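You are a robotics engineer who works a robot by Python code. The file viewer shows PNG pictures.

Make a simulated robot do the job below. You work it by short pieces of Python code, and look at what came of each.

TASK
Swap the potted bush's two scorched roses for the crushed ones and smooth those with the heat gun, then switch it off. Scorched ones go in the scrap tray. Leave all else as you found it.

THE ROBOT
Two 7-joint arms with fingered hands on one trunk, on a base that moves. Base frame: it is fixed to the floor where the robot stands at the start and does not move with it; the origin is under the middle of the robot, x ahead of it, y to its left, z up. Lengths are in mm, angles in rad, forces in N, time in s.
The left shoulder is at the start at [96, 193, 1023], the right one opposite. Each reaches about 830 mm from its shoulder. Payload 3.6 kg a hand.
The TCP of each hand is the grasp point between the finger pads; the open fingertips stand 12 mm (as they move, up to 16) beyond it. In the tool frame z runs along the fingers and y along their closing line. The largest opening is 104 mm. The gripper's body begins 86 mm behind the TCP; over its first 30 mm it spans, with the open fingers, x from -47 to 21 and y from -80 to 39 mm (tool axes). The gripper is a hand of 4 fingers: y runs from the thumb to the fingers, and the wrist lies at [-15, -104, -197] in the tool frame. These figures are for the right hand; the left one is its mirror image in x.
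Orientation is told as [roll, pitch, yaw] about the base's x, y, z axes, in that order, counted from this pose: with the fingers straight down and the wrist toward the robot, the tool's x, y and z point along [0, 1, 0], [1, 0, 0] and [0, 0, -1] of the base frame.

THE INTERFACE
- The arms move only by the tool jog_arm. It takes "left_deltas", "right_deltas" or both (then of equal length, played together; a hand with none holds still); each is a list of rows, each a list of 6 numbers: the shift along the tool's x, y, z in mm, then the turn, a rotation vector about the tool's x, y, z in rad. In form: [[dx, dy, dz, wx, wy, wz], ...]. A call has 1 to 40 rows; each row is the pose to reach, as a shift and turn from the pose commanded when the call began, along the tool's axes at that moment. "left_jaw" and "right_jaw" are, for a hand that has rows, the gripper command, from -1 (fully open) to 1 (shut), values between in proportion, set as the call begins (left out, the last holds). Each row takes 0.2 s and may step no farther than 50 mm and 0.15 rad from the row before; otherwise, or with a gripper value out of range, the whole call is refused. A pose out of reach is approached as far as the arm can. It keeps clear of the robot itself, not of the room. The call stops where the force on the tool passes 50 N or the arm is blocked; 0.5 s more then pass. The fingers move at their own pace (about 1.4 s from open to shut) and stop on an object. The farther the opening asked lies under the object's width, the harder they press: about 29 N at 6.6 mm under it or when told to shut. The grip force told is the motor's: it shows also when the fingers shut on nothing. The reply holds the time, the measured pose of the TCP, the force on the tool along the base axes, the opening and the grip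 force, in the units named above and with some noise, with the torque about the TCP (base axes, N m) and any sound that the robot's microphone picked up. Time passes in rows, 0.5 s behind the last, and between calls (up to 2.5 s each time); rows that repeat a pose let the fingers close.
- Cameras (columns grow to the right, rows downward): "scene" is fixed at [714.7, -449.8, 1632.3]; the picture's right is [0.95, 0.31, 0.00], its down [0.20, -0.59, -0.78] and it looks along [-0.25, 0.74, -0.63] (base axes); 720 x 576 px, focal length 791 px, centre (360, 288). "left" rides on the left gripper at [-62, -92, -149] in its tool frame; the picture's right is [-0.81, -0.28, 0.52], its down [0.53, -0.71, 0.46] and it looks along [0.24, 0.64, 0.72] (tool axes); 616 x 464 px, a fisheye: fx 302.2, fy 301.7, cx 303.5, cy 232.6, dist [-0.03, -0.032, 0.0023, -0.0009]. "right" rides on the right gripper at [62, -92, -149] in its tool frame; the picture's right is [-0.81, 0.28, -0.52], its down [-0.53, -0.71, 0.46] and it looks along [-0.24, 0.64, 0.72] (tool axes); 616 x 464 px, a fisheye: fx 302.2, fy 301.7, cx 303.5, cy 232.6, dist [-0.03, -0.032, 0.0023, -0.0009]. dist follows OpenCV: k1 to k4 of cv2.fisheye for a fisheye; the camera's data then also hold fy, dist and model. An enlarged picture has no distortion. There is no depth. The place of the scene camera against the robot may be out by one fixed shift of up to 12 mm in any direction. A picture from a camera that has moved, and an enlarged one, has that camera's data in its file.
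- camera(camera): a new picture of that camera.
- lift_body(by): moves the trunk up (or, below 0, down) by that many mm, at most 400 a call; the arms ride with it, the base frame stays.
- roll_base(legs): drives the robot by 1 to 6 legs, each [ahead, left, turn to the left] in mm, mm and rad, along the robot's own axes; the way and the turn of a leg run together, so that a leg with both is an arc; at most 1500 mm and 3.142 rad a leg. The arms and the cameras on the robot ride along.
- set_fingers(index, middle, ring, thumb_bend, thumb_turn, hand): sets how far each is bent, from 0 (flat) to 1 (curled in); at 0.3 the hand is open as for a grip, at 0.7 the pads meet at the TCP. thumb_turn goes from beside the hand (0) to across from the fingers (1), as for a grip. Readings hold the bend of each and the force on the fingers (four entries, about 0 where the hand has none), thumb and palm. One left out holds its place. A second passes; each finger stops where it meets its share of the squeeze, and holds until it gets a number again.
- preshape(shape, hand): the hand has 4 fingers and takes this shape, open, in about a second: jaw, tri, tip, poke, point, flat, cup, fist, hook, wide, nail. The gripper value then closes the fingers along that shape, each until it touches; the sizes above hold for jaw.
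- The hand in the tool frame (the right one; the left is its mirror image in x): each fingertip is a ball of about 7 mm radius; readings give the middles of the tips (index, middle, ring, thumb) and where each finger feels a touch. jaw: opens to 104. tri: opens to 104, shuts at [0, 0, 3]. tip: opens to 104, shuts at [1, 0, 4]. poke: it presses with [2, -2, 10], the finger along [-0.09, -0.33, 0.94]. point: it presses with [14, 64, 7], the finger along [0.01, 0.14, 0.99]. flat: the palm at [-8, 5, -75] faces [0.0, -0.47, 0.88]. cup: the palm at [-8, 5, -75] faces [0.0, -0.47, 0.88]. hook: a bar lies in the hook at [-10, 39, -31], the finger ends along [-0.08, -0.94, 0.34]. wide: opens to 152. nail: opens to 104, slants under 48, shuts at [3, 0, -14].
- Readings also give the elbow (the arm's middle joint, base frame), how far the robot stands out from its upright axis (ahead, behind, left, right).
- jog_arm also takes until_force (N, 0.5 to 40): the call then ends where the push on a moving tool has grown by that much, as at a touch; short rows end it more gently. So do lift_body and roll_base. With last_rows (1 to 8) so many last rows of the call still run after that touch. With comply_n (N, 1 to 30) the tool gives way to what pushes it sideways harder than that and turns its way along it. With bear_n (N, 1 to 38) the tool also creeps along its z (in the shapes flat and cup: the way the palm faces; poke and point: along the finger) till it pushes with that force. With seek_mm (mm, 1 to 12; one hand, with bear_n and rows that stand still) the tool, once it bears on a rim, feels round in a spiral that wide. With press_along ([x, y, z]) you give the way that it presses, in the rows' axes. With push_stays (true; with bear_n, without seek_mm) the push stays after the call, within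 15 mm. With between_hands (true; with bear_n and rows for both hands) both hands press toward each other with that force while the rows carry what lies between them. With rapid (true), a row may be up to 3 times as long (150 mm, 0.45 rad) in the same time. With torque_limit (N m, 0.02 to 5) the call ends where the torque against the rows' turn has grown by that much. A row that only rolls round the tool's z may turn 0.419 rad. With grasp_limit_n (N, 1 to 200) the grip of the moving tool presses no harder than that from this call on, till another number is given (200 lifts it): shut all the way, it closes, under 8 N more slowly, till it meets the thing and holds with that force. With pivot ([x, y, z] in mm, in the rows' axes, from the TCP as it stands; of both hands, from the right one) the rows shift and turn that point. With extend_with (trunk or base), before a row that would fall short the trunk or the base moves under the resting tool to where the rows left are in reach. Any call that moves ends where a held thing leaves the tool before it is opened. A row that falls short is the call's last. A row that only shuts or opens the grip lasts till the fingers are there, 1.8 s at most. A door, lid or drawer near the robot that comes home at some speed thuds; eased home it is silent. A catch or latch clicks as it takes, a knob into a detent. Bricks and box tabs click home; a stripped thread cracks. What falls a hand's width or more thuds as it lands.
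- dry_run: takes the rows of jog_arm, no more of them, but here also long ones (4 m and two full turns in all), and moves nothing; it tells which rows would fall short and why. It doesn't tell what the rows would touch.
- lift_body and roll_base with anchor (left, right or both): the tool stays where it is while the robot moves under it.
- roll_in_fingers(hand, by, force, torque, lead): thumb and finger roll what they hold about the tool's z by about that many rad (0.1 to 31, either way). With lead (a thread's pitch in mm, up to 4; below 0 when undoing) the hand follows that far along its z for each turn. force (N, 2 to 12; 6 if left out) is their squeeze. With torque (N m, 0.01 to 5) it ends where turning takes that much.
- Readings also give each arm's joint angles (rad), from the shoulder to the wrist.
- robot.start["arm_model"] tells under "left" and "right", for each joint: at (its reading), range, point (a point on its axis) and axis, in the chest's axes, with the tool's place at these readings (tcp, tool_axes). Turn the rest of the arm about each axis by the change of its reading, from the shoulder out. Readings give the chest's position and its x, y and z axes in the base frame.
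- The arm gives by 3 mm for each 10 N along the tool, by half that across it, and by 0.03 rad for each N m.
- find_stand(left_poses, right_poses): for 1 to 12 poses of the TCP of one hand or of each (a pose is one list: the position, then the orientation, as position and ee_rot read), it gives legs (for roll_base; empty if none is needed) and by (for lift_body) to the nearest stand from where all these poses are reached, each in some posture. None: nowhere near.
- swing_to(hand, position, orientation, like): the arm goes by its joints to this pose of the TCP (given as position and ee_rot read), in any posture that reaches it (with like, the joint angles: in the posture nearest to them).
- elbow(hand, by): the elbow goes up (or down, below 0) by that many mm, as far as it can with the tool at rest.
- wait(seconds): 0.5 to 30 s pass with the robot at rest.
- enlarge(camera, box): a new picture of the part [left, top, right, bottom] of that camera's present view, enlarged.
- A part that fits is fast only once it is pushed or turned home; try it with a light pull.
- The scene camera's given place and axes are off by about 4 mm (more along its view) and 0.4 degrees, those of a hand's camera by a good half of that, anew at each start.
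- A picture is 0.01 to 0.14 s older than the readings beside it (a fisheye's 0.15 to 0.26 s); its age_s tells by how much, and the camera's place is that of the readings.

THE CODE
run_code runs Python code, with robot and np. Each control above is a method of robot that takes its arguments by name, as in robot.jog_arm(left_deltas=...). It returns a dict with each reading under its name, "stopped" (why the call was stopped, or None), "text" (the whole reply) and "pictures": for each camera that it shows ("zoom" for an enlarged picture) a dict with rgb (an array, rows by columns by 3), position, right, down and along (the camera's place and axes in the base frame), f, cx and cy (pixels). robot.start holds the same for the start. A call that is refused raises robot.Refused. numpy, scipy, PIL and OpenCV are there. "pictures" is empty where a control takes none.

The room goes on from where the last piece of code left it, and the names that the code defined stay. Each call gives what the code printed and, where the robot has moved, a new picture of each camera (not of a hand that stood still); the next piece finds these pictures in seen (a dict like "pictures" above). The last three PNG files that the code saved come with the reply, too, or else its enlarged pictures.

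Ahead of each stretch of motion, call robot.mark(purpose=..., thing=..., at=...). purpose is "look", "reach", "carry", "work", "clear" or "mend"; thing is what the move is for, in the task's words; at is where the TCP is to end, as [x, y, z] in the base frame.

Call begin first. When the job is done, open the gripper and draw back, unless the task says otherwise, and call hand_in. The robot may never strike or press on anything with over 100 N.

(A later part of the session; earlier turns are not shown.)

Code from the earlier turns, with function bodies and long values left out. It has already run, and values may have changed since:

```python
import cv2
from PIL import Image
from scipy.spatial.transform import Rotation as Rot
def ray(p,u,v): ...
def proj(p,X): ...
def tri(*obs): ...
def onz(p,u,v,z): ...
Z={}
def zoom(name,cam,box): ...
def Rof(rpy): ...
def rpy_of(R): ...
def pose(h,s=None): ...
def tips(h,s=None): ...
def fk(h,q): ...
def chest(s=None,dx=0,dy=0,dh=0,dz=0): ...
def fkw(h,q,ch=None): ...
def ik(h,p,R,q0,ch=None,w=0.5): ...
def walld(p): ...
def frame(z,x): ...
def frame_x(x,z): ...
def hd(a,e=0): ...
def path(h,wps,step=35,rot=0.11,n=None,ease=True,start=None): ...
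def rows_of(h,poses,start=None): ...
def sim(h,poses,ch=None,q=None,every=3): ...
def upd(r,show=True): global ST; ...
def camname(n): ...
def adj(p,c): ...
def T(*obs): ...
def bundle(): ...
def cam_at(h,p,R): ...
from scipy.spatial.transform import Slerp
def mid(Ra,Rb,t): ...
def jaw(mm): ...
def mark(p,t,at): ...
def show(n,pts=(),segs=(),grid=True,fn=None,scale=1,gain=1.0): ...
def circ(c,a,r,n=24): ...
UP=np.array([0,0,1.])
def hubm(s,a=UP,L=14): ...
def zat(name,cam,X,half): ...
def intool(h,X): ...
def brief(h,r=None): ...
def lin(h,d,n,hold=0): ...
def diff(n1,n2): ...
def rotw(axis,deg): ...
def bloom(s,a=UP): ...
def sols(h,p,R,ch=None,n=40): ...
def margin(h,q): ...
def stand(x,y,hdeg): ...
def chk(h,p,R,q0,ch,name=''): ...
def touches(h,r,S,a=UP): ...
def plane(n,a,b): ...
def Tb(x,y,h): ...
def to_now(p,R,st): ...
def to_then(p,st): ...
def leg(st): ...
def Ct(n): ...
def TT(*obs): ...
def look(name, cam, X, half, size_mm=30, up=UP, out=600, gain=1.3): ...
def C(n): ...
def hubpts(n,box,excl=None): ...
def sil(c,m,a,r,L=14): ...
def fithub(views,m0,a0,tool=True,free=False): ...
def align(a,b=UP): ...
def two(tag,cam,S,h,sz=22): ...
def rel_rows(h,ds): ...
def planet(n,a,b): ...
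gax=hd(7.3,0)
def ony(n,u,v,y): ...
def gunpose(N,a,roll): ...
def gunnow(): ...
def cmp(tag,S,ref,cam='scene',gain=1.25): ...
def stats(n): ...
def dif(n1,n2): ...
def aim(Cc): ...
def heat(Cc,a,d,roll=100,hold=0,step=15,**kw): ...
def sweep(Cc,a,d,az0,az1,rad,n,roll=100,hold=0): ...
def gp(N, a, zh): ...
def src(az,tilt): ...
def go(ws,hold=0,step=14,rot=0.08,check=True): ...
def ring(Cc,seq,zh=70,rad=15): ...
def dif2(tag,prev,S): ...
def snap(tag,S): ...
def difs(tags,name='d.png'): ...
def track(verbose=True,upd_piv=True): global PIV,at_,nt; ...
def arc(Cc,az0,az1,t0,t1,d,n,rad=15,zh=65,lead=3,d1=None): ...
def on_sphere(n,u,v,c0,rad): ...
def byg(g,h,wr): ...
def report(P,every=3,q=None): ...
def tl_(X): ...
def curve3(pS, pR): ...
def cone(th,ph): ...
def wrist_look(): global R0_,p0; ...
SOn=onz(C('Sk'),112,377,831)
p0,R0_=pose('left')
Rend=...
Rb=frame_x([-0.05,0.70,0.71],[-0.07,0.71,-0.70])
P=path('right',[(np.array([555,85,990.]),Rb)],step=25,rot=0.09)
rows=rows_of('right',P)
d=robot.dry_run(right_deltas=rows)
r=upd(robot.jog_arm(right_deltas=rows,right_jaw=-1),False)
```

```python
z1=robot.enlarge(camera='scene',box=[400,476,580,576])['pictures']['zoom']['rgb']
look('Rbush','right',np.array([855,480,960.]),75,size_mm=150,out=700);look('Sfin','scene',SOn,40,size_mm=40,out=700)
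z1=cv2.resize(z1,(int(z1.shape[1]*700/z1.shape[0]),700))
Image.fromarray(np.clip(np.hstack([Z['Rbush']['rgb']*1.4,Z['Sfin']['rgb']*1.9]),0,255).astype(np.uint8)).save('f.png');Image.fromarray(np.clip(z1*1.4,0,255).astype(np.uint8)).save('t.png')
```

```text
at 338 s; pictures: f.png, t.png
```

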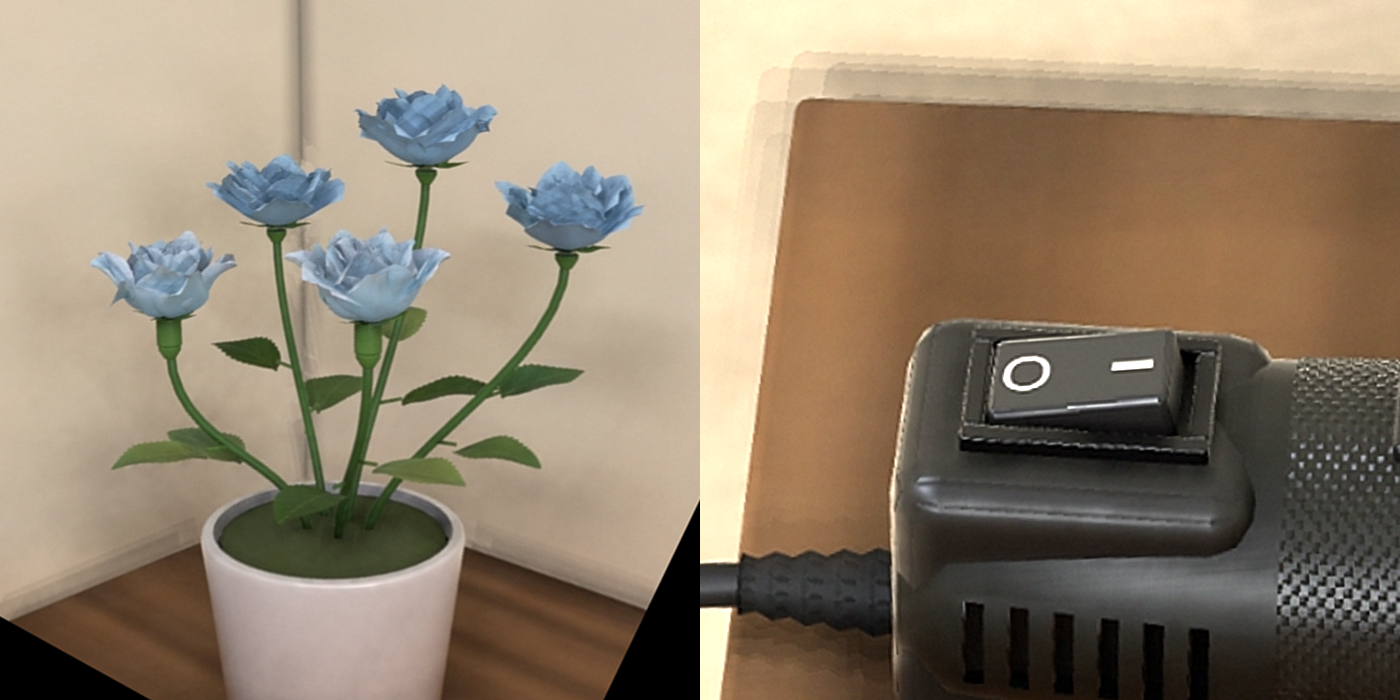

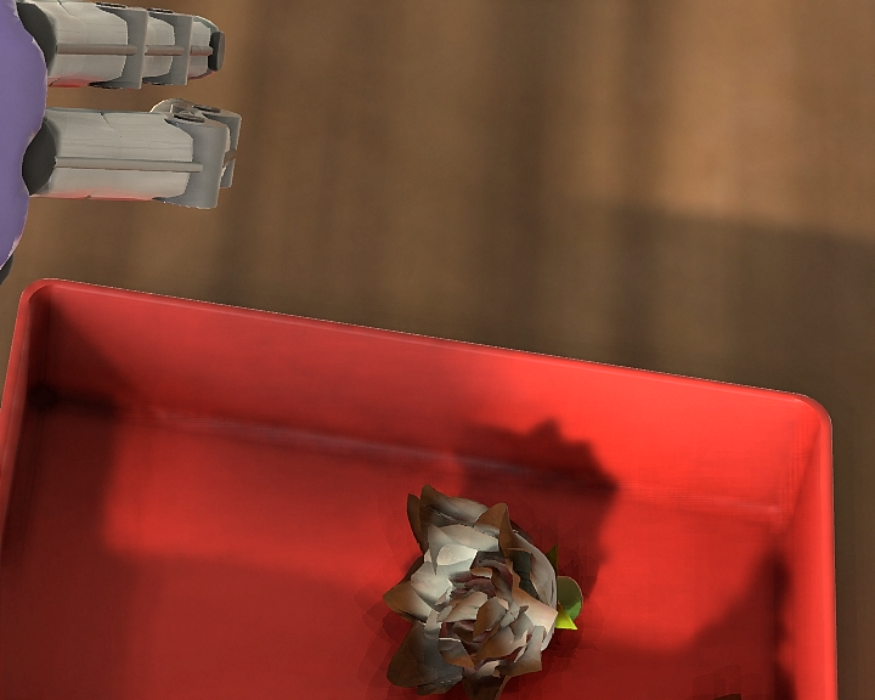

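Request:
hand_in()

```text
Handed in.
```

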